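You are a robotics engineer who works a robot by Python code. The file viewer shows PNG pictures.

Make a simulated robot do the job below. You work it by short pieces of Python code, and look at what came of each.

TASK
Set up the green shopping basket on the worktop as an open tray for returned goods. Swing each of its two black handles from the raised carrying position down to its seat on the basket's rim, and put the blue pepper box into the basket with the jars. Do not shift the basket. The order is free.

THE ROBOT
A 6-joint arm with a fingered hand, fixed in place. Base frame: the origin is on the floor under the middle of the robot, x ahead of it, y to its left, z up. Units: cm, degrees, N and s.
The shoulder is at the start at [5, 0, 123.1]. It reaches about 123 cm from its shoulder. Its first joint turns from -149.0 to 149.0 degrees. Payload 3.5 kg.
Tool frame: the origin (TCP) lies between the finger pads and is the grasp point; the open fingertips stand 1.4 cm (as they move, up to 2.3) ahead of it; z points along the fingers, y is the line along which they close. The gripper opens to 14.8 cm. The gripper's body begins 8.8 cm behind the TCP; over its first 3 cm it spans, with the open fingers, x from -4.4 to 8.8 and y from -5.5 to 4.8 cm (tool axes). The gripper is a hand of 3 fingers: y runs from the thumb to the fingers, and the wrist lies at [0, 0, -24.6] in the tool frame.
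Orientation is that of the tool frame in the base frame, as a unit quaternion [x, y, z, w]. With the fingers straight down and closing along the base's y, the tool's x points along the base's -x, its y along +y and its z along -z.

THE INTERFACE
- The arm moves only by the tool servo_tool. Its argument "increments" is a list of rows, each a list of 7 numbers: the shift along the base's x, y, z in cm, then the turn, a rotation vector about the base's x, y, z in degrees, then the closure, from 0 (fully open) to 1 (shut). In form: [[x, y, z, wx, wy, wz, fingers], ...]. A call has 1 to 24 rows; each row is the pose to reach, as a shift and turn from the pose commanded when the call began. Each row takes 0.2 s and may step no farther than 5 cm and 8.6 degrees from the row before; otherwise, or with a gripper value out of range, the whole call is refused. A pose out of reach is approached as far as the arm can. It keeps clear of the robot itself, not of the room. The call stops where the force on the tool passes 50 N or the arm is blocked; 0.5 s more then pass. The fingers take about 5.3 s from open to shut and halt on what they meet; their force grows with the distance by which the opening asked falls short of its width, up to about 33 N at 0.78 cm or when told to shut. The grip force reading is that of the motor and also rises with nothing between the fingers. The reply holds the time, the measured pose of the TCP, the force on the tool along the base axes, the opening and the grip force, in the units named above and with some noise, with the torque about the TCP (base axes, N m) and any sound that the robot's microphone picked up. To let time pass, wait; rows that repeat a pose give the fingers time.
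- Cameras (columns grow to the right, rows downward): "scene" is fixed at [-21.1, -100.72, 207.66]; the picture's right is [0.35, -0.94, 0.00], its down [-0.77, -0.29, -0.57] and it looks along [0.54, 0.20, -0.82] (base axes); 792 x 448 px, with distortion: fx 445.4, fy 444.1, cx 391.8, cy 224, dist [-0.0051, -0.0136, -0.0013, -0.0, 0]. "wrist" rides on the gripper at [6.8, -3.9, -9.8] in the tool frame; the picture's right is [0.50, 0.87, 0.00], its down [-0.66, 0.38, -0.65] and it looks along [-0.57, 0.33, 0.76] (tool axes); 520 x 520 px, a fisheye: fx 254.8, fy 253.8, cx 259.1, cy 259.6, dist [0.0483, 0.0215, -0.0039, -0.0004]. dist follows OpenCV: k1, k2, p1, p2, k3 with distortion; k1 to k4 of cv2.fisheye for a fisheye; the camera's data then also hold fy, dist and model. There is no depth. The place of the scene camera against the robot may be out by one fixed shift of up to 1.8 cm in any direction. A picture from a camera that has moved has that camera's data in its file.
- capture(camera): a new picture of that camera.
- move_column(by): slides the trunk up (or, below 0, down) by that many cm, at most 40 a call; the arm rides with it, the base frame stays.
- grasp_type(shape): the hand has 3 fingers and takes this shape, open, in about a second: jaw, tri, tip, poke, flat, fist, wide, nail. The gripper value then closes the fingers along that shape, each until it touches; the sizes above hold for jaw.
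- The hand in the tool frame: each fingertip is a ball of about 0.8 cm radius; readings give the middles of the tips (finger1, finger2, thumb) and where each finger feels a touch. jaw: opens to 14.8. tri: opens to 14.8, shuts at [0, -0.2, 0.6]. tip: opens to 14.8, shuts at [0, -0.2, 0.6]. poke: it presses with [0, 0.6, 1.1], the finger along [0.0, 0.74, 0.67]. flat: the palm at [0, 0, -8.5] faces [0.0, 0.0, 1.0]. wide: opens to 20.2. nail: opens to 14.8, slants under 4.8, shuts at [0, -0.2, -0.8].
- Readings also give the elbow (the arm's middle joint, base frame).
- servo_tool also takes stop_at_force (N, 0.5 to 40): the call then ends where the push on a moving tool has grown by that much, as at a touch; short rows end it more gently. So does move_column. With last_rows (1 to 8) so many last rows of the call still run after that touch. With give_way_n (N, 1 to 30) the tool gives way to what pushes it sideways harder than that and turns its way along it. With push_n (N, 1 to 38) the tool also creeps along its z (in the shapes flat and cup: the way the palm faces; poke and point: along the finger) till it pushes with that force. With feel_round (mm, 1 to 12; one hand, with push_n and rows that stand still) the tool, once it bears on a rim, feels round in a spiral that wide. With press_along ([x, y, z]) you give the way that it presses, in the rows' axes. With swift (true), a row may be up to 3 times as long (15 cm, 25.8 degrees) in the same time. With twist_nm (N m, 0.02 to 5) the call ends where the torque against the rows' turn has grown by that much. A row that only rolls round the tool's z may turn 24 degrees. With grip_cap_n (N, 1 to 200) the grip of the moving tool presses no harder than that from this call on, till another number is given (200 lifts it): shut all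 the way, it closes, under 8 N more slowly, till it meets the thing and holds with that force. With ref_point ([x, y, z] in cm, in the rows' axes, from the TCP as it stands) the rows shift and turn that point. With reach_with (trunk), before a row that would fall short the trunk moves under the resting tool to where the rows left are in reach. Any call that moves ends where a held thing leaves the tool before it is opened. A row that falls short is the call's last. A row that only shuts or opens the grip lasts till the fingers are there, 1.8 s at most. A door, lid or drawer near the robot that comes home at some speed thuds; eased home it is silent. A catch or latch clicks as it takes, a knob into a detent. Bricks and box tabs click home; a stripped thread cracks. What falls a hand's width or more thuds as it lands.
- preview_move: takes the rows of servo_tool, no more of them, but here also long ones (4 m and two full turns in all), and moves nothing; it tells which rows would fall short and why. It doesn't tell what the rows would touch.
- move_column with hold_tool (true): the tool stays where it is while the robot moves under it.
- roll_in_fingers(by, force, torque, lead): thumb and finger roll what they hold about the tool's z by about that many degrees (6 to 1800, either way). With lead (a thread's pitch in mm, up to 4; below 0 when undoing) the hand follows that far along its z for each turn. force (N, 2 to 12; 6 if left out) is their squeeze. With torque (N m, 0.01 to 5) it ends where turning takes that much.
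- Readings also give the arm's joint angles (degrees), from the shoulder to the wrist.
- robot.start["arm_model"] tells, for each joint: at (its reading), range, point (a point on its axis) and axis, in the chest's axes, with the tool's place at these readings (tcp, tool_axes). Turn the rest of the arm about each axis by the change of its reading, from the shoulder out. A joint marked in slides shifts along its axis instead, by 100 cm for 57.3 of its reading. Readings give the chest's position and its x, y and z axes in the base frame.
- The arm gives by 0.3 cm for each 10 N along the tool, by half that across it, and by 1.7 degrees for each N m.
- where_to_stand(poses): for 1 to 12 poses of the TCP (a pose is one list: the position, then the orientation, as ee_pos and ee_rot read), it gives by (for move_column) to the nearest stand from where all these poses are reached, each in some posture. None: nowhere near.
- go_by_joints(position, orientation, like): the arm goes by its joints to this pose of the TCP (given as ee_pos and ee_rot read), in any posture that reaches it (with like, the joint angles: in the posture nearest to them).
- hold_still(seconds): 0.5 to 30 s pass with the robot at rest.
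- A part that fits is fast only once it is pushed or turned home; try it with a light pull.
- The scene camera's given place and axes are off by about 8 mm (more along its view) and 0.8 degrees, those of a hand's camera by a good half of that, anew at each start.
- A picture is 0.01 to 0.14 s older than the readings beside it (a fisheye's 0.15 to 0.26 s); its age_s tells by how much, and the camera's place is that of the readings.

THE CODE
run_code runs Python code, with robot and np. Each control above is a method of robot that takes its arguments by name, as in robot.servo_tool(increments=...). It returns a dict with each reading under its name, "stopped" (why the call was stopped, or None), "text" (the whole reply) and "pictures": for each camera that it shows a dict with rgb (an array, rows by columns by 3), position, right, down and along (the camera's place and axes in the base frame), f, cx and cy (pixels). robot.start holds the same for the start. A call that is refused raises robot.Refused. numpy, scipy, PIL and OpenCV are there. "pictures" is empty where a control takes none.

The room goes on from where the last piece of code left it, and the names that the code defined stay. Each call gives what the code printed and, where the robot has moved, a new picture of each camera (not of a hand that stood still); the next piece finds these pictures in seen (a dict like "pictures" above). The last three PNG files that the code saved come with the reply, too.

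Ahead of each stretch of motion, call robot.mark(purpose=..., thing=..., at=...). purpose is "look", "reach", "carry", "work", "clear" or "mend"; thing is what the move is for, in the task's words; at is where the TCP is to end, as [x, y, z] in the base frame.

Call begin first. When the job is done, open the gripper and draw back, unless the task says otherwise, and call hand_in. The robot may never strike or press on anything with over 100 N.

Request:
begin()

```text
The code runs in /workdir/runs/start0.
time_s: 0.0
ee_pos: [87.87, -8.18, 98.45]
ee_rot: [0.0, 1.0, 0.0, 0.0]
ft_force: [0.2, -0.3, -0.7]
torque: [0.01, -0.02, -0.02]
gripper_width: 14.79
gripper_force: 0.1
shape: jaw
fingertips: [[7.08, 4.14, 0.64], [-7.06, 4.1, 0.55], [0.04, -8.27, 0.55]]
joint angles: [5.6, 0.0, 9.7, 12.8, 0.0, -90.0, -95.6]
elbow: [77.91, -7.11, 123.6]
trunk travel left (down, up): [-74.6, 22.4]
chest position: [0.08, -0.05, 123.05]
chest axes: [[1.0, 0.0, 0.0], [0.0, 1.0, 0.0], [0.0, 0.0, 1.0]]
at 0 s; pictures: scene, wrist
```

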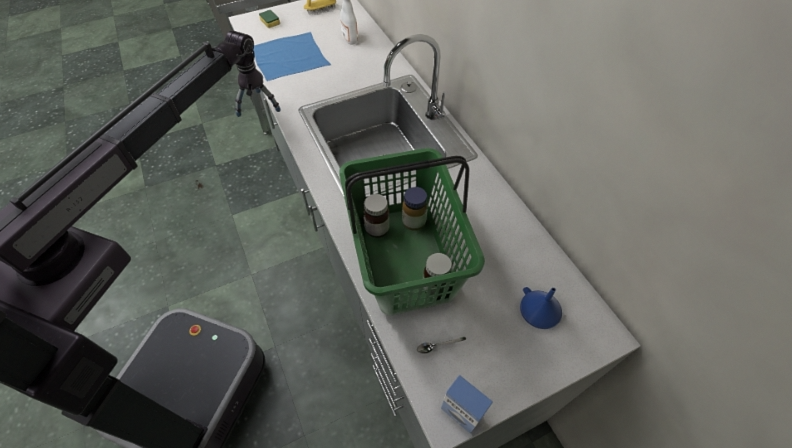

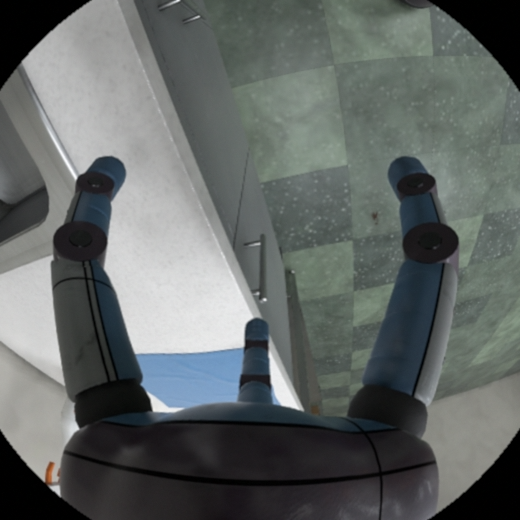

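```python
import cv2, json
from PIL import Image
S=robot.start
print(S.keys())
for k,v in S.items():
    if k not in('pictures',): print(k, v)
for c,p in S['pictures'].items():
    print(c,{k:(v if k!='rgb' else v.shape) for k,v in p.items()})
im=S['pictures']['scene']['rgb']
def crop(im,x0,y0,x1,y1,s,name):
    c=cv2.resize(im[y0:y1,x0:x1],None,fx=s,fy=s,interpolation=cv2.INTER_CUBIC)
    Image.fromarray(c).save(name)
crop(im,320,130,510,330,5,'a.png')
crop(im,400,330,540,448,7,'b.png')
crop(im,0,0,792,448,2,'c.png')
```

```text
dict_keys(['stopped', 'text', 'time_s', 'ee_pos', 'ee_rot', 'ft_force', 'torque', 'gripper_width', 'gripper_force', 'shape', 'fingertips', 'joint angles', 'elbow', 'trunk travel left (down, up)', 'chest position', 'chest axes', 'pictures', 'arm_model'])
stopped None
text time_s: 0.0
ee_pos: [87.87, -8.18, 98.45]
ee_rot: [0.0, 1.0, 0.0, 0.0]
ft_force: [0.2, -0.3, -0.7]
torque: [0.01, -0.02, -0.02]
gripper_width: 14.79
gripper_force: 0.1
shape: jaw
fingertips: [[7.08, 4.14, 0.64], [-7.06, 4.1, 0.55], [0.04, -8.27, 0.55]]
joint angles: [5.6, 0.0, 9.7, 12.8, 0.0, -90.0, -95.6]
elbow: [77.91, -7.11, 123.6]
trunk travel left (down, up): [-74.6, 22.4]
chest position: [0.08, -0.05, 123.05]
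chest axes: [[1.0, 0.0, 0.0], [0.0, 1.0, 0.0], [0.0, 0.0, 1.0]]
time_s 0.0
ee_pos [87.87, -8.18, 98.45]
ee_rot [0.0, 1.0, 0.0, 0.0]
ft_force [0.2, -0.3, -0.7]
torque [0.01, -0.02, -0.02]
gripper_width 14.79
gripper_force 0.1
shape jaw
fingertips [[7.08, 4.14, 0.64], [-7.06, 4.1, 0.55], [0.04, -8.27, 0.55]]
joint angles [5.6, 0.0, 9.7, 12.8, 0.0, -90.0, -95.6]
elbow [77.91, -7.11, 123.6]
trunk travel left (down, up) [-74.6, 22.4]
chest position [0.08, -0.05, 123.05]
chest axes [[1.0, 0.0, 0.0], [0.0, 1.0, 0.0], [0.0, 0.0, 1.0]]
arm_model {'at': [5.65, 0.0, 9.74, 12.81, -0.01, -90.0, -95.65], 'range': [[-147.0, 147.0], [0.0, 0.0], [0.0, 16.0], [0.0, 16.0], [-164.0, 164.0], [-115.0, 115.0], [-172.0, 172.0]], 'point': [[5.0, 0.0, -10.99], [5.0, 0.0, 0.01], [53.77, -4.83, 0.01], [78.01, -7.23, 0.01], [78.01, -7.23, 0.01], [87.96, -8.21, 0.01], [87.96, -8.21, -6.49]], 'axis': [[0.0, 0.0, -1.0], [0.0, 0.0, 0.0], [0.9952, -0.0984, 0.0], [0.9952, -0.0984, 0.0], [0.9952, -0.0984, 0.0], [-0.0984, -0.9951, 0.0001], [0.0, -0.0001, -1.0]], 'slides': [False, False, True, True, False, False, False], 'tcp': [87.96, -8.21, -24.56], 'tool_axes': [[-1.0, 0.0, 0.0], [0.0, 1.0, -0.0001], [0.0, -0.0001, -1.0]]}
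scene {'position': array([ -21.1 , -100.72,  207.66]), 'right': array([ 0.3492, -0.9371,  0.    ]), 'down': array([-0.7678, -0.2861, -0.5732]), 'along': array([ 0.5371,  0.2001, -0.8194]), 'f': 445.4, 'cx': 391.8, 'cy': 224.0, 'fy': 444.1, 'dist': array([-0.0051, -0.0136, -0.0013, -0.    ,  0.    ]), 'model': 'radial', 'age_s': 0.04, 'rgb': (448, 792, 3)}
wrist {'position': array([ 81.12, -11.98, 108.2 ]), 'right': array([-4.997e-01,  8.662e-01, -1.000e-04]), 'down': array([0.6552, 0.378 , 0.6542]), 'along': array([ 0.5666,  0.3268, -0.7564]), 'f': 254.8, 'cx': 259.1, 'cy': 259.6, 'fy': 253.8, 'dist': array([ 0.0483,  0.0215, -0.0039, -0.0004]), 'model': 'fisheye', 'age_s': 0.202, 'rgb': (520, 520, 3)}
at 0 s; pictures: a.png, b.png, c.png
```

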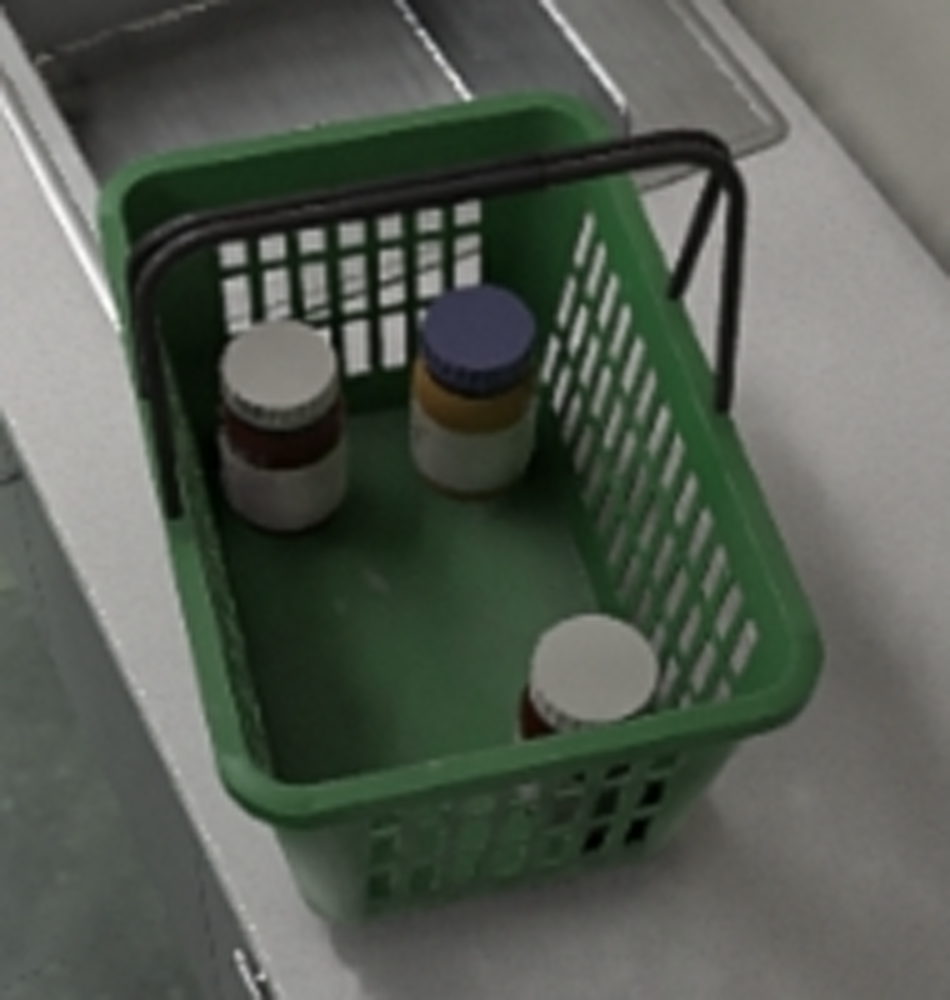

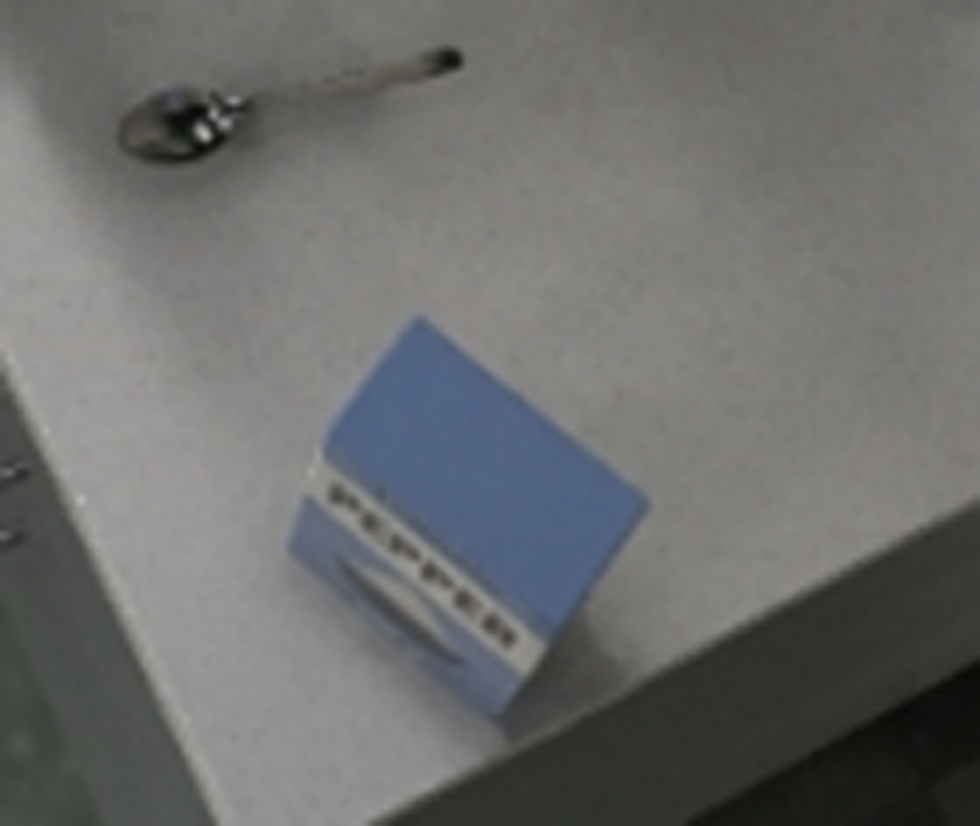

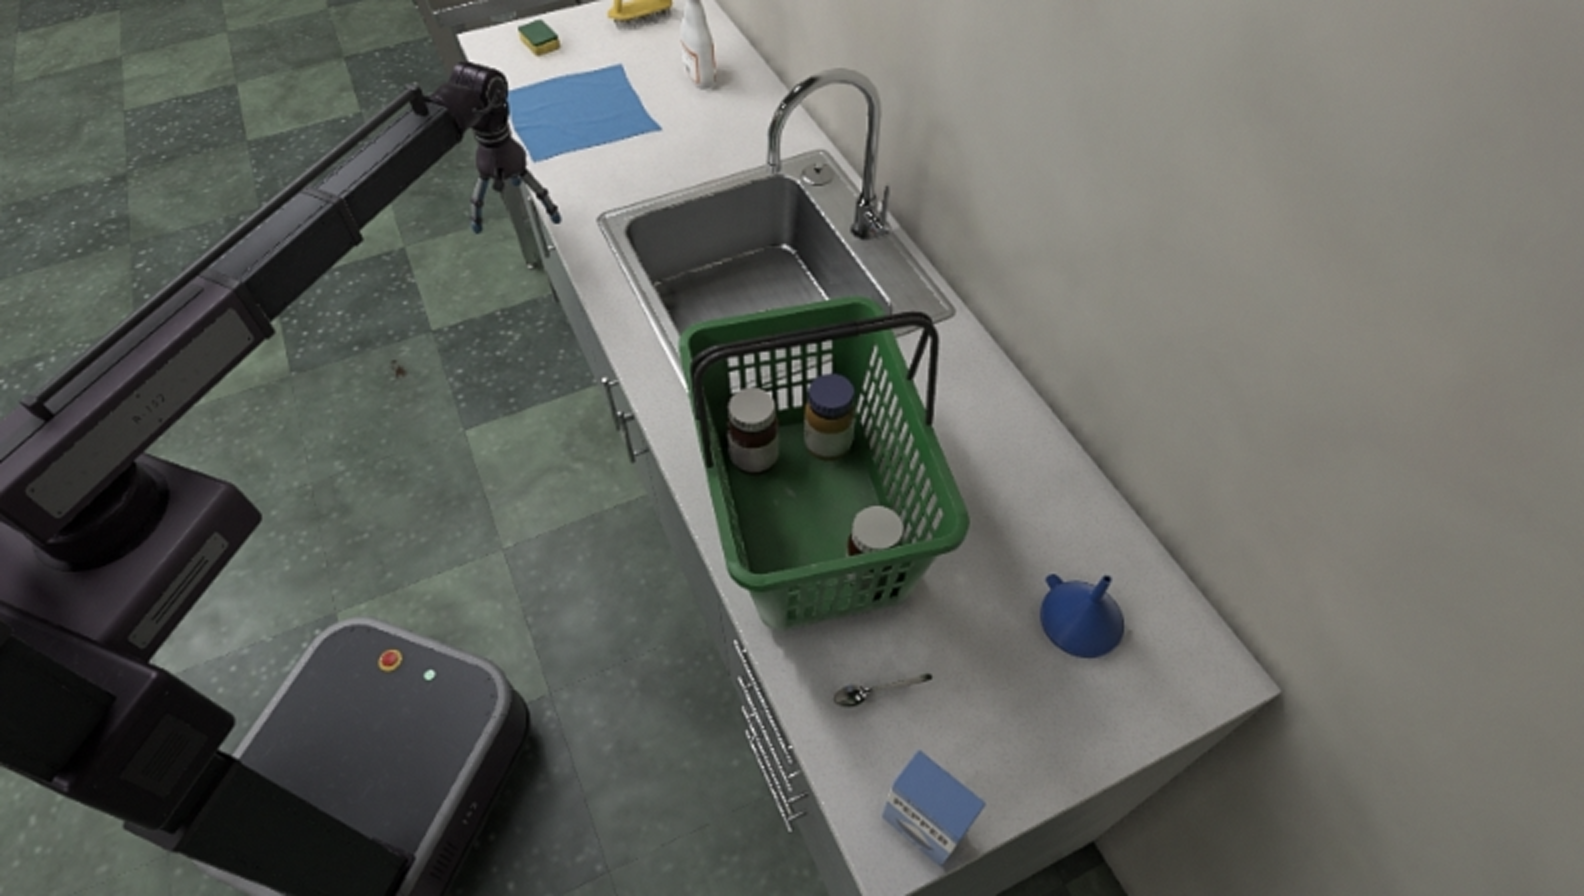

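```python
from scipy.spatial.transform import Rotation as Rot
from scipy.optimize import least_squares
np.set_printoptions(precision=2,suppress=True)
def Kof(p): return np.array([[p['f'],0,p['cx']],[0,p['fy'],p['cy']],[0,0,1.]])
def Rof(p): return np.array([p['right'],p['down'],p['along']])
def ray(p,u,v):
    pt=np.array([[[u,v]]],float)
    if p['model']=='fisheye':
        x=(u-p['cx'])/p['f']; y=(v-p['cy'])/p['fy']; td=np.hypot(x,y); k=p['dist']; t=td
        for i in range(30):
            t=t-(t*(1+k[0]*t**2+k[1]*t**4+k[2]*t**6+k[3]*t**8)-td)/(1+3*k[0]*t**2+5*k[1]*t**4+7*k[2]*t**6+9*k[3]*t**8)
        d=np.array([np.sin(t)*x/max(td,1e-9),np.sin(t)*y/max(td,1e-9),np.cos(t)])
    else:
        q=cv2.undistortPoints(pt,Kof(p),np.array(p['dist']))[0,0]; d=np.array([q[0],q[1],1])
    d=Rof(p).T@d
    return np.array(p['position'],float),d/np.linalg.norm(d)
def proj(p,P):
    P=np.atleast_2d(np.array(P,float)); c=(P-p['position'])@Rof(p).T
    if p['model']=='fisheye':
        r=np.hypot(c[:,0],c[:,1]); t=np.arctan2(r,c[:,2]); k=p['dist']
        td=t*(1+k[0]*t**2+k[1]*t**4+k[2]*t**6+k[3]*t**8)
        return np.c_[p['cx']+p['f']*td*c[:,0]/np.maximum(r,1e-9),p['cy']+p['fy']*td*c[:,1]/np.maximum(r,1e-9)]
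    return cv2.projectPoints(c.reshape(-1,1,3),np.zeros(3),np.zeros(3),Kof(p),np.array(p['dist']))[0][:,0]
def onz(p,u,v,z):
    o,d=ray(p,u,v); return o+d*(z-o[2])/d[2]
def tri(obs):
    A=np.zeros((3,3));b=np.zeros(3);rs=[]
    for p,u,v in obs:
        o,d=ray(p,u,v); M=np.eye(3)-np.outer(d,d);A+=M;b+=M@o;rs.append((o,M))
    X=np.linalg.solve(A,b); return X,[round(float(np.linalg.norm(M@(X-o))),2) for o,M in rs]
sc0=S['pictures']['scene']; w0=S['pictures']['wrist']
def cropg(im,x0,y0,x1,y1,s,name,step=10,pts=None,gain=1.0,gamma=1.0,lines=None):
    c=cv2.resize(im[y0:y1,x0:x1],None,fx=s,fy=s,interpolation=cv2.INTER_CUBIC)
    c=np.clip(255*(c/255.)**gamma*gain,0,255).astype(np.uint8).copy()
    for x in range((x0//step+1)*step,x1,step):
        X=int((x-x0+.5)*s); cv2.line(c,(X,0),(X,8),(255,255,0),1); cv2.putText(c,str(x),(X-12,20),0,0.4,(255,255,0),1)
    for y in range((y0//step+1)*step,y1,step):
        Y=int((y-y0+.5)*s); cv2.line(c,(0,Y),(8,Y),(255,255,0),1); cv2.putText(c,str(y),(10,Y+4),0,0.4,(255,255,0),1)
    if pts is not None:
        for u,v in pts: cv2.circle(c,(int((u-x0+.5)*s),int((v-y0+.5)*s)),2,(255,0,0),-1)
    if lines is not None:
        for L in lines:
            q=((np.array(L)-[x0-.5,y0-.5])*s).astype(np.int32); cv2.polylines(c,[q],False,(255,0,255),1,cv2.LINE_AA)
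    Image.fromarray(c).save(name)
R0=Rot.from_quat(S['ee_rot']); tips=np.array(S['ee_pos'])+R0.apply(S['fingertips'])
print(proj(sc0,tips),proj(w0,tips))
cropg(sc0['rgb'],215,10,355,150,7,'a.png',pts=proj(sc0,tips))
cropg(w0['rgb'],0,0,520,520,2,'b.png',step=20,pts=proj(w0,tips))
cropg(sc0['rgb'],280,160,360,250,9,'c.png')
```

```text
[[242.55 107.79]
 [261.98  84.68]
 [281.54 103.51]] [[410.84 173.51]
 [258.32 331.77]
 [102.65 172.63]]
at 0 s; pictures: a.png, b.png, c.png
```

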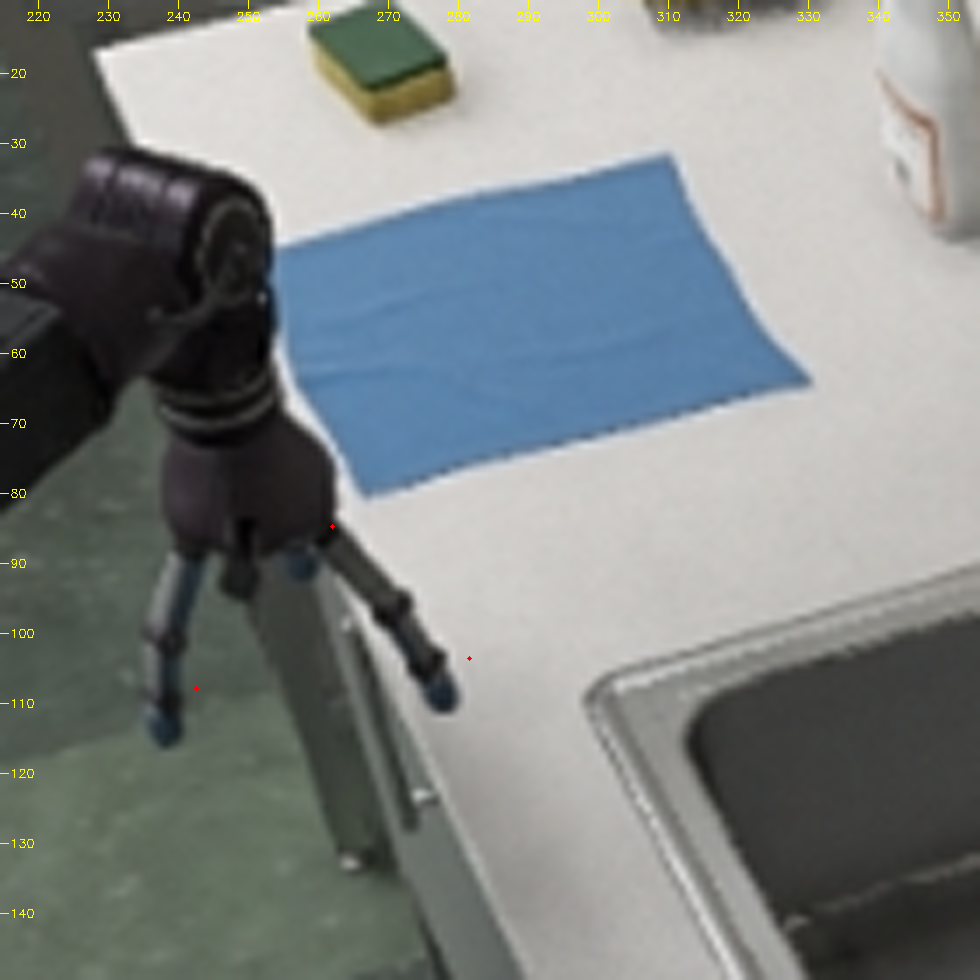

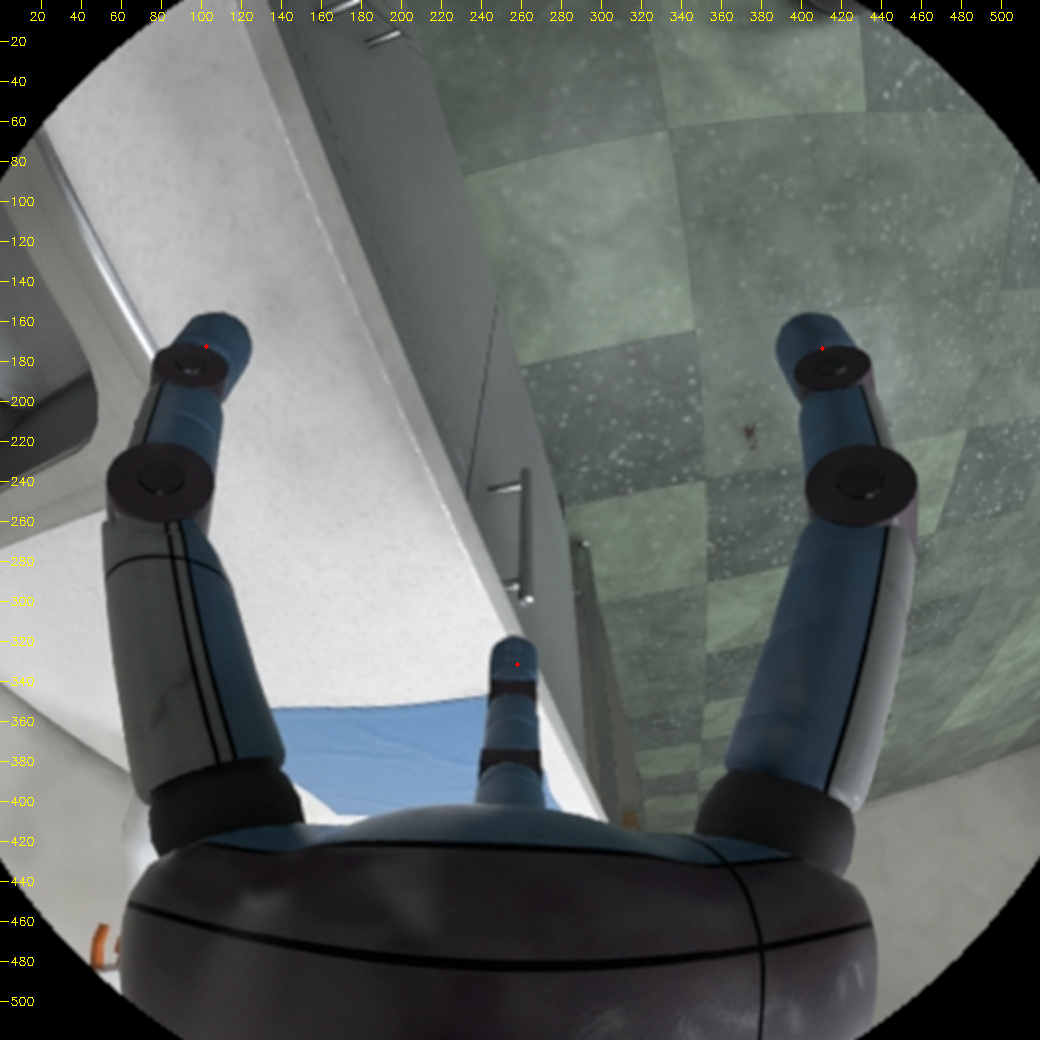

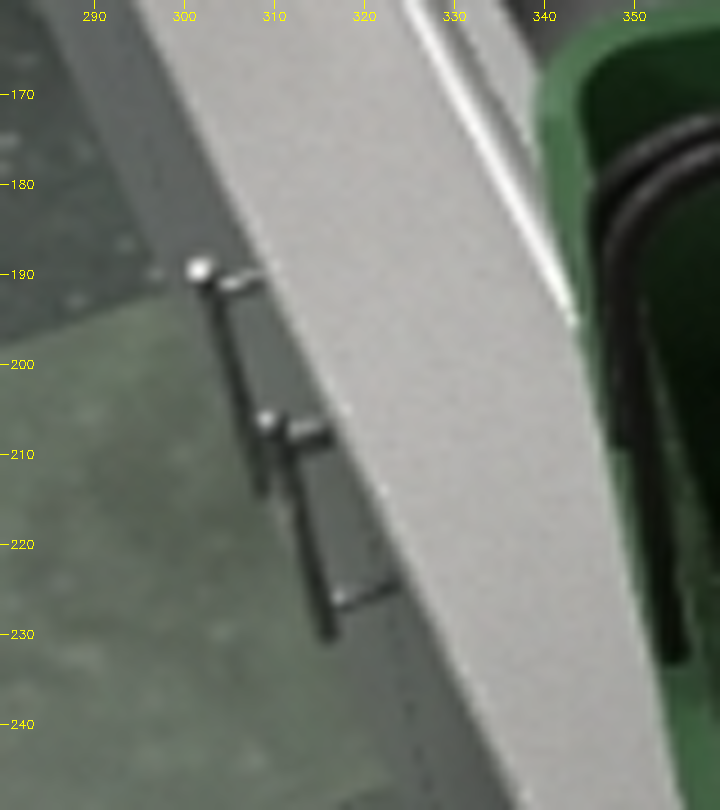

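```python
def adj(p,dp,dr):
    # dp, dr in camera axes
    q=dict(p); R=Rof(p); q['position']=np.array(p['position'])+R.T@dp
    R2=Rot.from_rotvec(np.radians(dr)).as_matrix().T@R
    q['right'],q['down'],q['along']=R2; return q
tip_s=np.array([[238.2,113.5],[257.7,90],[277.6,108.7]]); tip_w=np.array([[405,173],[256.5,328.5],[107.5,172.5]])
pairs=[((199,184),(374,216),0),((264.3,98.5),(262.5,299),None),((273,128),(262,234),None),((264.5,132.5),(292,271.5),None)]
def res(x):
    s=adj(sc0,x[:3],x[3:6]); w=adj(w0,x[6:9],x[9:12]); r=[x[:3]/0.9,x[3:6]/0.5,x[6:9]/0.35,x[9:12]/0.3]
    r+=[(proj(s,tips)-tip_s).ravel()/0.6,(proj(w,tips)-tip_w).ravel()/3]
    for a,b,z in pairs:
        X,_=tri([(s,*a),(w,*b)])
        if z is not None: X=onz(w,*b,z)
        r+=[(proj(s,X)[0]-a)/0.8,(proj(w,X)[0]-b)/1.0]
    return np.concatenate(r)
o=least_squares(res,np.zeros(12)); print(o.x,o.fun)
cal=o.x
s=adj(sc0,cal[:3],cal[3:6]); w=adj(w0,cal[6:9],cal[9:12])
for a,b,z in pairs: print(tri([(s,*a),(w,*b)]))
for z in [70,74,78,82,86,90]:
    print(z,'edge scene',onz(s,295,160,z),onz(s,338,249,z),onz(s,431,447,z),'wrist',onz(w,157,107,z),onz(w,228,272,z),'cloth',onz(s,267,80.5,z),onz(s,330,64,z),onz(w,240,347,z),onz(w,140,353,z))
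```

```text
[ 0.61 -0.34  0.12  0.45  0.21  0.45  0.09  0.13 -0.33  0.1  -0.11 -0.08] [ 0.68 -0.38  0.13  0.9   0.41  0.89  0.24  0.36 -0.93  0.33 -0.38 -0.26
  0.35 -0.18  0.16  0.28 -0.32  0.24  0.35  0.15  0.36  0.29 -0.55  0.04
 -0.41 -0.02  0.01 -0.03  0.04 -0.18  0.18 -0.44  0.02  0.01  0.06 -0.05
  0.02  0.02  0.03 -0.02]
(array([106.23,  70.9 ,   0.15]), [0.08, 0.08])
(array([105.7 ,   2.83,  83.96]), [0.07, 0.07])
(array([106.  ,   3.03,  66.82]), [0.01, 0.01])
(array([161.97,  57.23,  -2.07]), [0.02, 0.02])
70 edge scene [ 88.84 -17.67  70.  ] [ 54.22 -52.91  70.  ] [   2.84 -104.15   70.  ] wrist [ 91.72 -23.05  70.  ] [116.04   0.62  70.  ] cloth [132.36  20.07  70.  ] [155.17  -3.6   70.  ] [142.65  16.89  70.  ] [167.09  -9.61  70.  ]
74 edge scene [ 85.66 -20.09  74.  ] [ 52.05 -54.31  74.  ] [   2.16 -104.06   74.  ] wrist [ 90.6  -21.89  74.  ] [112.4   -0.69  74.  ] cloth [127.92  16.55  74.  ] [150.07  -6.43  74.  ] [136.25  13.9   74.  ] [158.15  -9.86  74.  ]
78 edge scene [ 82.49 -22.52  78.  ] [ 49.88 -55.71  78.  ] [   1.48 -103.98   78.  ] wrist [ 89.49 -20.74  78.  ] [108.76  -1.99  78.  ] cloth [123.48  13.03  78.  ] [144.97  -9.26  78.  ] [129.84  10.9   78.  ] [149.21 -10.1   78.  ]
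82 edge scene [ 79.31 -24.94  82.  ] [ 47.71 -57.11  82.  ] [   0.8  -103.89   82.  ] wrist [ 88.37 -19.59  82.  ] [105.12  -3.3   82.  ] cloth [119.04   9.51  82.  ] [139.87 -12.1   82.  ] [123.44   7.9   82.  ] [140.27 -10.35  82.  ]
86 edge scene [ 76.13 -27.37  86.  ] [ 45.54 -58.51  86.  ] [   0.12 -103.8    86.  ] wrist [ 87.26 -18.44  86.  ] [101.48  -4.61  86.  ] cloth [114.6    5.99  86.  ] [134.76 -14.93  86.  ] [117.04   4.91  86.  ] [131.33 -10.59  86.  ]
90 edge scene [ 72.96 -29.79  90.  ] [ 43.37 -59.92  90.  ] [  -0.56 -103.72   90.  ] wrist [ 86.14 -17.29  90.  ] [97.84 -5.91 90.  ] cloth [110.16   2.47  90.  ] [129.66 -17.76  90.  ] [110.64   1.91  90.  ] [122.39 -10.83  90.  ]
at 0 s; pictures: none, as the robot has not moved
```

```python
ims=[robot.capture(camera='scene')['pictures']['scene']['rgb'].astype(float) for i in range(8)]
avg0=np.mean(ims,0).astype(np.uint8)
cropg(avg0,330,140,410,240,11,'a.png',gamma=0.6)
cropg(avg0,410,140,490,240,11,'b.png',gamma=0.6)
cropg(avg0,345,230,495,325,8,'c.png',gamma=0.6)
```

```text
at 0 s; pictures: a.png, b.png, c.png
```

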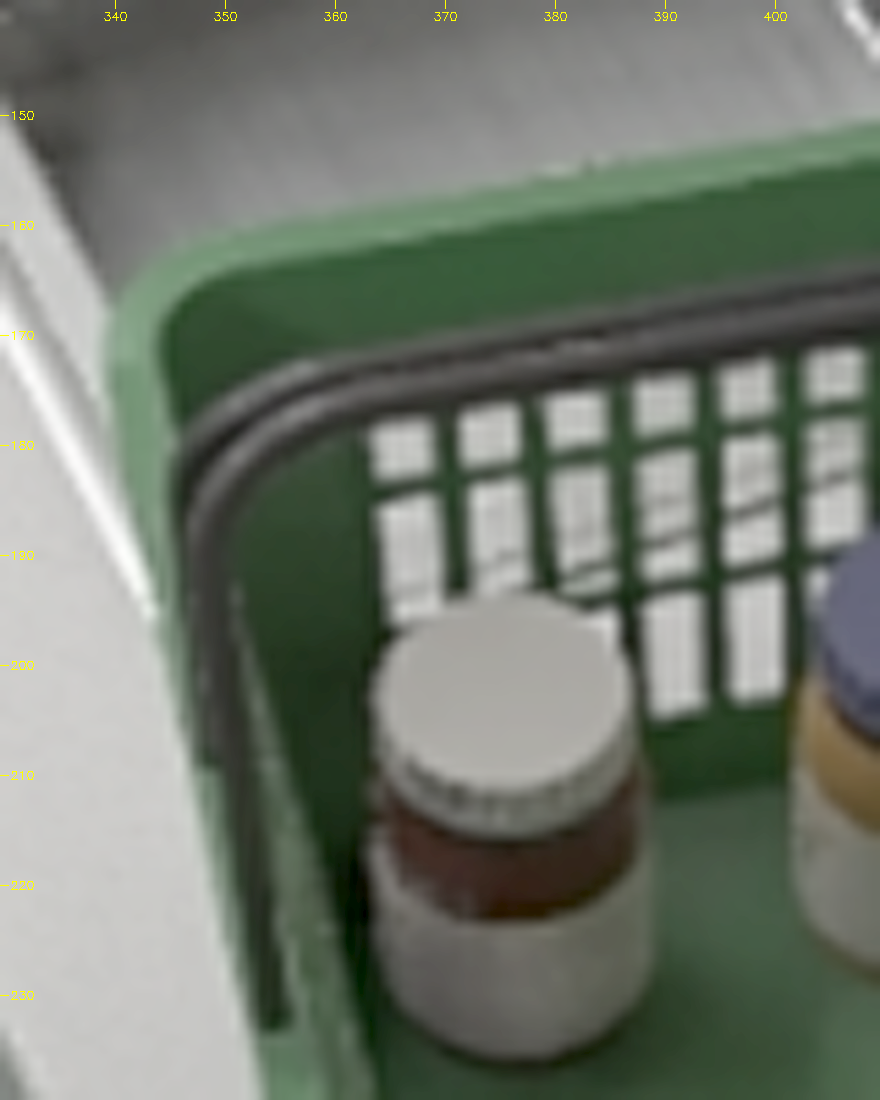

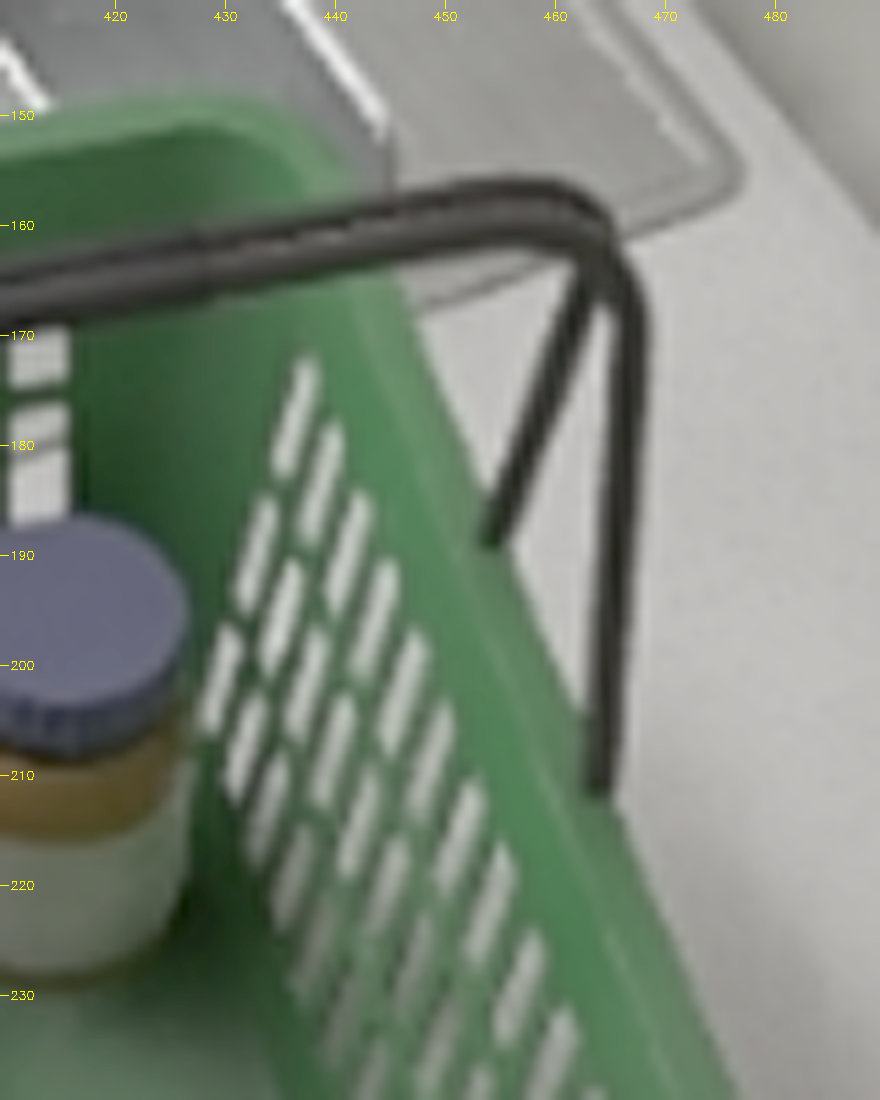

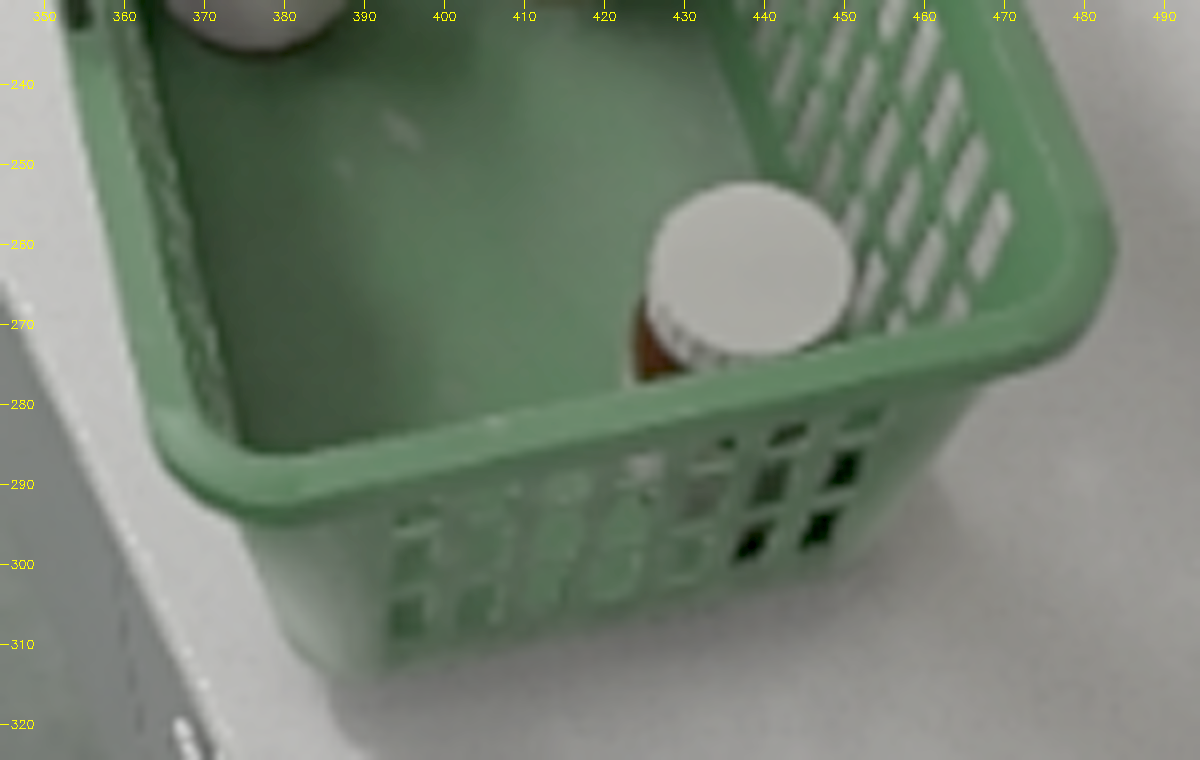

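```python
piv=dict(Lf=(349,209),Ln=(354.5,233),Rf=(454.2,189),Rn=(464,211.7))
for h in [104,106,108,110,112]:
    P={k:onz(s,*v,h) for k,v in piv.items()}
    C=np.mean(list(P.values()),0); ax=(P['Rf']+P['Rn']-P['Lf']-P['Ln'])/2; W=np.linalg.norm(ax); ax/=W
    ul=np.array([-ax[1],ax[0],0])
    loc=lambda X:np.array([(X-C)@ul,(X-C)@ax,X[2]])
    print(h,'C',C,'W',round(W,1),'yaw',np.degrees(np.arctan2(ul[1],ul[0])).round(1),{k:loc(v)[:2] for k,v in P.items()})
    print('  rim inner far',loc(onz(s,370,160.5,h)),loc(onz(s,410,153.5,h)),'inner near',loc(onz(s,400,282.5,h)),loc(onz(s,460,270.3,h)),'outer far',loc(onz(s,410,150.3,h)))
    print('  side inner R',loc(onz(s,454,196,h)),loc(onz(s,470,237,h)),'outer L',loc(onz(s,344,196,h)),loc(onz(s,361,270,h)))
    print('  floor far',loc(onz(s,395,211.5,90.4)),'floor R',loc(onz(s,437,242,90.4)),'floor near out',loc(onz(s,420,307.5,90)),'floor L',loc(onz(s,369,260,90.4)))
    # handle top: ray to mid plane
    for uv in [(405,166.3),(440,160),(365,174)]:
        o_,d=ray(s,*uv); t=((C-o_)@ul)/(d@ul); print('  top',loc(o_+t*d),end='')
    print()
cropg(avg0,430,365,505,440,13,'a.png',gamma=0.7,step=5)
```

```text
104 C [ 54.83 -78.13 104.  ] W 32.4 yaw 33.4 {'Lf': array([  4.38, -16.19]), 'Ln': array([ -4.38, -16.2 ]), 'Rf': array([ 4.45, 16.15]), 'Rn': array([-4.45, 16.24])}
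  rim inner far [ 21.99  -6.21 104.  ] [ 21.99   6.96 104.  ] inner near [-22.62  -7.56 104.  ] [-22.81   8.86 104.  ] outer far [ 23.38   7.33 104.  ]
  side inner R [  1.86  15.24 104.  ] [-13.3   14.99 104.  ] outer L [  9.57 -16.76 104.  ] [-16.56 -16.75 104.  ]
  floor far [10.29 -0.81 90.4 ] floor R [-4.49  9.17 90.4 ] floor near out [-24.63  -1.96  90.  ] floor L [ -5.94 -12.96  90.4 ]
  top [  0.    -0.82 123.01]  top [ -0.     8.57 123.03]  top [  0.   -11.32 122.8 ]
106 C [ 53.37 -78.58 106.  ] W 31.8 yaw 33.4 {'Lf': array([  4.3 , -15.87]), 'Ln': array([ -4.3 , -15.89]), 'Rf': array([ 4.36, 15.84]), 'Rn': array([-4.36, 15.93])}
  rim inner far [ 21.57  -6.09 106.  ] [ 21.57   6.82 106.  ] inner near [-22.18  -7.41 106.  ] [-22.37   8.69 106.  ] outer far [ 22.93   7.18 106.  ]
  side inner R [  1.82  14.95 106.  ] [-13.04  14.7  106.  ] outer L [  9.38 -16.44 106.  ] [-16.24 -16.42 106.  ]
  floor far [11.75 -0.38 90.4 ] floor R [-3.04  9.6  90.4 ] floor near out [-23.17  -1.53  90.  ] floor L [ -4.49 -12.53  90.4 ]
  top [  0.    -0.81 124.64]  top [ -0.     8.41 124.66]  top [  0.   -11.11 124.44]
108 C [ 51.92 -79.02 108.  ] W 31.1 yaw 33.4 {'Lf': array([  4.22, -15.56]), 'Ln': array([ -4.22, -15.58]), 'Rf': array([ 4.28, 15.53]), 'Rn': array([-4.28, 15.61])}
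  rim inner far [ 21.14  -5.97 108.  ] [ 21.15   6.69 108.  ] inner near [-21.75  -7.26 108.  ] [-21.93   8.52 108.  ] outer far [ 22.48   7.04 108.  ]
  side inner R [  1.79  14.65 108.  ] [-12.78  14.41 108.  ] outer L [  9.2  -16.12 108.  ] [-15.92 -16.1  108.  ]
  floor far [13.21  0.05 90.4 ] floor R [-1.58 10.03 90.4 ] floor near out [-21.72  -1.1   90.  ] floor L [ -3.03 -12.1   90.4 ]
  top [ -0.    -0.79 126.28]  top [  0.     8.24 126.3 ]  top [ -0.   -10.89 126.08]
110 C [ 50.47 -79.47 110.  ] W 30.5 yaw 33.4 {'Lf': array([  4.13, -15.25]), 'Ln': array([ -4.13, -15.27]), 'Rf': array([ 4.19, 15.22]), 'Rn': array([-4.19, 15.3 ])}
  rim inner far [ 20.72  -5.85 110.  ] [ 20.72   6.55 110.  ] inner near [-21.31  -7.12 110.  ] [-21.49   8.35 110.  ] outer far [ 22.03   6.9  110.  ]
  side inner R [  1.75  14.36 110.  ] [-12.53  14.12 110.  ] outer L [  9.02 -15.79 110.  ] [-15.6  -15.78 110.  ]
  floor far [14.66  0.48 90.4 ] floor R [-0.12 10.46 90.4 ] floor near out [-20.26  -0.67  90.  ] floor L [ -1.57 -11.67  90.4 ]
  top [  0.    -0.77 127.91]  top [ -0.     8.08 127.93]  top [ -0.   -10.67 127.71]
112 C [ 49.02 -79.91 112.  ] W 29.9 yaw 33.4 {'Lf': array([  4.05, -14.94]), 'Ln': array([ -4.05, -14.96]), 'Rf': array([ 4.1 , 14.91]), 'Rn': array([-4.1 , 14.99])}
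  rim inner far [ 20.3   -5.73 112.  ] [ 20.3    6.42 112.  ] inner near [-20.88  -6.97 112.  ] [-21.05   8.18 112.  ] outer far [ 21.58   6.76 112.  ]
  side inner R [  1.72  14.07 112.  ] [-12.27  13.84 112.  ] outer L [  8.83 -15.47 112.  ] [-15.28 -15.45 112.  ]
  floor far [16.12  0.91 90.4 ] floor R [ 1.34 10.89 90.4 ] floor near out [-18.8   -0.24  90.  ] floor L [ -0.11 -11.24  90.4 ]
  top [  0.    -0.76 129.55]  top [  0.     7.91 129.56]  top [  0.   -10.45 129.35]
at 0 s; pictures: a.png
```

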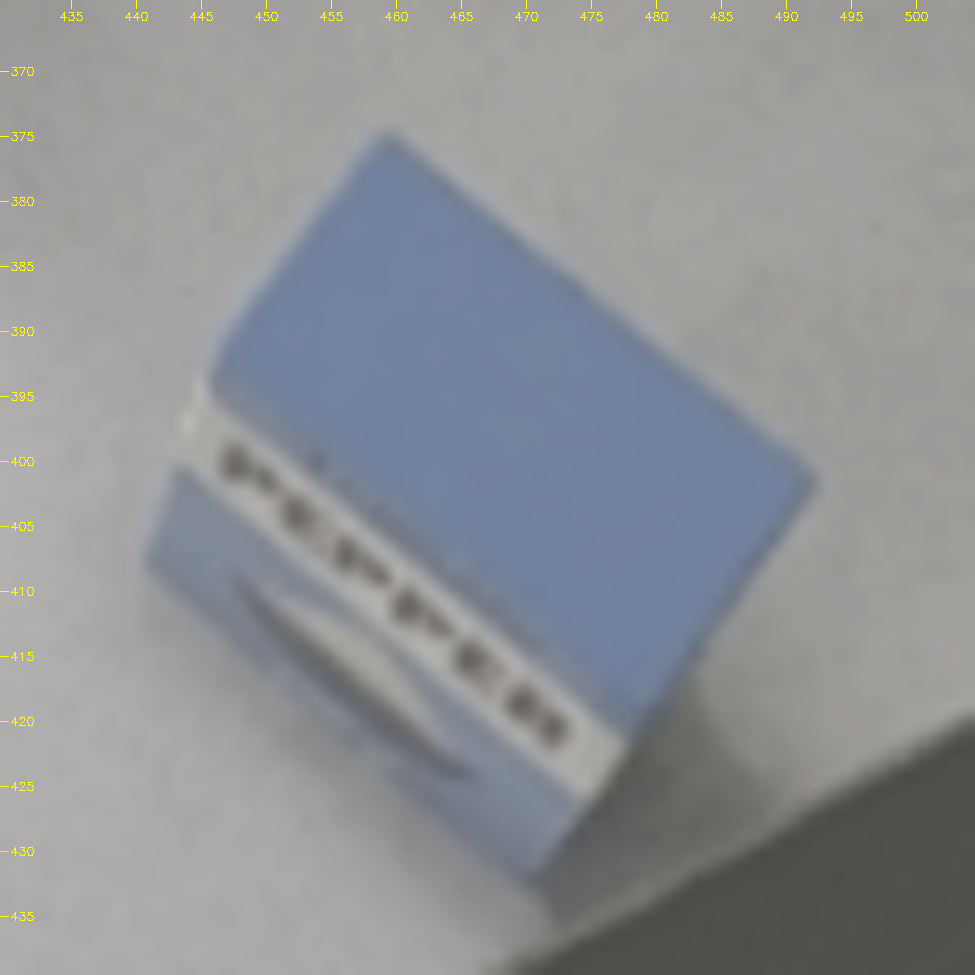

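```python
btop=np.array([[459.2,374.3],[492.7,401.3],[479.5,418.8],[446.5,391.3]]); bbot=np.array([[470.8,433],[440.5,407.8]])
def boxc(x,z0=90):
    cx,cy,yaw,L,W,H=x; a=np.array([np.cos(np.radians(yaw)),np.sin(np.radians(yaw)),0]); b=np.array([a[1],-a[0],0]); c=np.array([cx,cy,z0])
    B=np.array([c+a*L/2+b*W/2,c-a*L/2+b*W/2,c-a*L/2-b*W/2,c+a*L/2-b*W/2]); return B,B+[0,0,H]
def rb(x):
    B,T=boxc(x); return np.r_[(proj(s,T)-btop).ravel(),(proj(s,B[2:])-bbot).ravel()]
ob=least_squares(rb,[4,-112,30,9,5,12]); print(ob.x,ob.fun); box=ob.x
print('radius',np.hypot(box[0]-5,box[1]))
print('worktop corners',onz(s,640,346,90),onz(s,431,447,90),onz(s,468,439,90),onz(s,360,5,90))
print('funnel',onz(s,541,308,90),'spoon',onz(s,424,348,90.5),onz(s,464,338,90.5))
print('tap base',onz(s,432,115,90.5))
for z in [100,102,104]: print('jars',z,onz(s,375,202.5,z),onz(s,415.5,195,z),onz(s,438.5,263,z))
print('jar bottoms',onz(s,376.5,236,90.4),onz(s,414,229.5,90.4))
tb=onz(s,432,115,90.5)
for z in [115,120,125,130]: print(z,proj(s,[tb[0],tb[1],z]), onz(s,420,35,z))
```

```text
[   9.61 -108.38   69.42    9.03    4.91   15.16] [ 0.08  0.2  -0.01 -0.14  0.64  0.34 -0.07  0.02 -0.68 -0.28 -0.04 -0.2 ]
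radius 108.47579511629291
worktop corners [  42.61 -149.93   90.  ] [  -0.56 -103.72   90.  ] [   4.17 -111.62   90.  ] [179.36 -11.49  90.  ]
funnel [  44.8  -122.69   90.  ] spoon [ 22.02 -94.77  90.5 ] [  28.42 -104.21   90.5 ]
tap base [112.43 -69.44  90.5 ]
jars 100 [ 57.32 -67.24 100.  ] [ 64.38 -78.02 100.  ] [ 43.26 -91.72 100.  ]
jars 102 [ 55.87 -67.87 102.  ] [ 62.8  -78.45 102.  ] [ 42.07 -91.9  102.  ]
jars 104 [ 54.43 -68.5  104.  ] [ 61.23 -78.88 104.  ] [ 40.89 -92.07 104.  ]
jar bottoms [ 51.78 -69.56  90.4 ] [ 58.22 -79.96  90.4 ]
115 [[437.11  60.05]] [125.02 -59.18 115.  ]
120 [[438.31  47.05]] [117.17 -61.44 120.  ]
125 [[439.57  33.33]] [109.32 -63.71 125.  ]
130 [[440.91  18.85]] [101.48 -65.97 130.  ]
at 0 s; pictures: none, as the robot has not moved
```

```python
def ori(yaw,beta,tt):
    y_,b,t=np.radians([yaw,beta,tt])
    z=np.array([np.cos(b)*np.cos(y_),np.cos(b)*np.sin(y_),-np.sin(b)]); up=np.array([np.sin(b)*np.cos(y_),np.sin(b)*np.sin(y_),np.cos(b)]); rt=np.array([np.sin(y_),-np.cos(y_),0])
    y=-(np.cos(t)*up+np.sin(t)*rt); return Rot.from_matrix(np.c_[np.cross(y,z),y,z])
cmd=[np.array(S['ee_pos'],float),Rot.from_quat(S['ee_rot'])]
LOG=[]
def rows_of(poses):
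    return [[*map(float,np.array(p)-cmd[0]),*map(float,np.degrees((R*cmd[1].inv()).as_rotvec())),float(c)] for p,R,c in poses]
def steps(poses):
    P=[cmd[0]]+[np.array(p[0]) for p in poses]; Q=[cmd[1]]+[p[1] for p in poses]
    return max(np.linalg.norm(a-b) for a,b in zip(P,P[1:])),max(np.degrees((b*a.inv()).magnitude()) for a,b in zip(Q,Q[1:]))
def go(poses,quiet=False,**kw):
    r=robot.servo_tool(increments=rows_of(poses),**kw); LOG.append(r)
    err=np.array(r['ee_pos'])-poses[-1][0]
    if r['stopped'] or np.linalg.norm(err)>0.6: cmd[:]=[np.array(r['ee_pos'],float),Rot.from_quat(r['ee_rot'])]
    else: cmd[:]=[np.array(poses[-1][0],float),poses[-1][1]]
    if not quiet: print(r['text'])
    print('err',err,round(np.degrees((Rot.from_quat(r['ee_rot'])*poses[-1][1].inv()).magnitude()),2),'stopped',r['stopped'])
    return r
def ease(t): return t*t*(3-2*t)
BK=dict(C=np.array([48.5,-80.1,0]),yaw=33.4,h=112.7)
def UV():
    a=np.radians(BK['yaw']); return np.array([np.cos(a),np.sin(a),0]),np.array([np.sin(a),-np.cos(a),0])
def bw(u,v,z):
    U,V=UV(); return BK['C']+u*U+v*V+[0,0,z]
def bl(X):
    U,V=UV(); X=np.array(X)-BK['C']; return np.stack([X@U,X@V,X[...,2]],-1)
p0=cmd[0].copy(); p1=bw(2,-26,127)
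def app(t):
    p=p0+(p1-p0)*t; p[2]=p0[2]+(p1[2]-p0[2])*(1-(1-t)**1.6)
    return p,ori(-56.6*t,90-70*t,90+131*t)
path=[(*app(t),0.76*t) for t in np.linspace(0,1,25)[1:]]
print(p1,steps(path))
print(robot.preview_move(increments=rows_of(path))['text'])
```

```text
[ 35.86 -57.29 127.  ] (np.float64(3.523716609668786), np.float64(8.342303227472222))
would fall short: row 1, 2, 3, 4, 5, 6, 7, 8, 9, 10, 11, 12, 13, 14, 15, 16, 17, 18, 19, 20, 21, 22, 23, 24 (row 1: the arm can't take that pose from this posture; short by 3.4 cm and 8.0 degrees; no clear posture reaches the last pose from here; with reach_with the robot looks for a place from which the rows are in reach)
fingertips at the last pose, as now bent (base frame): [[39.9, -58.5, 134.2], [29.2, -61.8, 125.4], [39.6, -53.1, 121.1]]
at 0 s; pictures: scene, wrist
```

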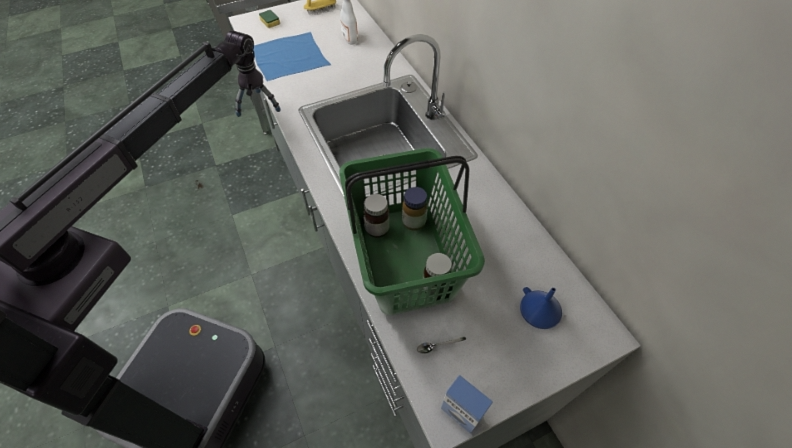

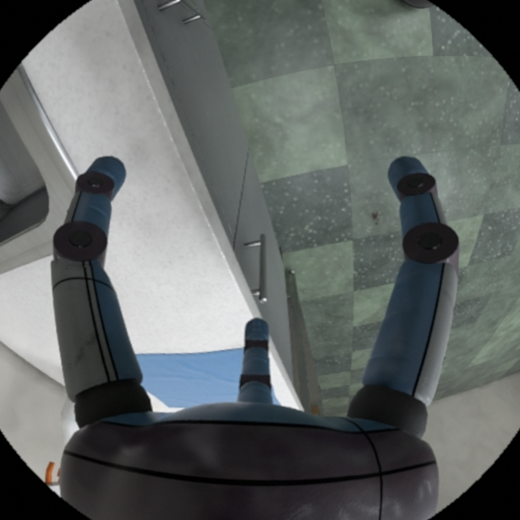

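```python
for name,row in [('up2',[0,0,2,0,0,0,0]),('up.3',[0,0,.3,0,0,0,0]),('up10',[0,0,10,0,0,0,0]),('up20',[0,0,20,0,0,0,0]),('dn5',[0,0,-5,0,0,0,0]),('x-5',[-5,0,0,0,0,0,0]),('x-30',[-30,0,0,0,0,0,0]),('y-5',[0,-5,0,0,0,0,0]),('rz',[0,0,0,0,0,-8,0]),('ry',[0,0,0,0,-8,0,0]),('ry40',[0,0,0,0,-40,0,0]),('rx',[0,0,0,8,0,0,0])]:
    print(name,robot.preview_move(increments=[row])['text'].split('\n')[0])
print(rows_of(path)[0])
print(robot.where_to_stand(poses=[[*map(float,p1),*map(float,path[-1][1].as_quat())]]))
```

```text
up2 would fall short: row 1 (row 1: the arm can't take that pose from this posture; short by 2.0 cm and 0.0 degrees; no clear posture reaches the last pose from here; with reach_with the robot looks for a place from which the rows are in reach)
up.3 would fall short: row 1 (row 1: the arm can't take that pose from this posture; short by 0.3 cm and 0.0 degrees; no clear posture reaches the last pose from here; with reach_with the robot looks for a place from which the rows are in reach)
up10 would fall short: row 1 (row 1: the arm can't take that pose from this posture; short by 10.1 cm and 0.0 degrees; the last pose is in reach with the trunk moved by 10.0 cm; with reach_with the robot looks for a place from which the rows are in reach)
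up20 would fall short: row 1 (row 1: the arm can't take that pose from this posture; short by 20.1 cm and 0.0 degrees; the last pose is in reach with the trunk moved by 20.0 cm; with reach_with the robot looks for a place from which the rows are in reach)
dn5 would fall short: row 1 (row 1: the arm can't take that pose from this posture; short by 4.9 cm and 0.0 degrees; the last pose is in reach with the trunk moved by -5.0 cm; with reach_with the robot looks for a place from which the rows are in reach)
x-5 every row is in reach
x-30 every row is in reach
y-5 every row is in reach
rz every row is in reach
ry every row is in reach
ry40 would fall short: row 1 (row 1: the arm can't take that pose from this posture; short by 0.2 cm and 32.0 degrees; no clear posture reaches the last pose from here; with reach_with the robot looks for a place from which the rows are in reach)
rx every row is in reach
[-2.167200146486792, -2.0463747531242262, 1.8794075236890677, 0.07895500826946694, -2.9178613697912152, -7.814977560584723, 0.03166666666666666]
{'stopped': None, 'text': 'by: None', 'by': None, 'pictures': {}}
at 0 s; pictures: scene, wrist
```

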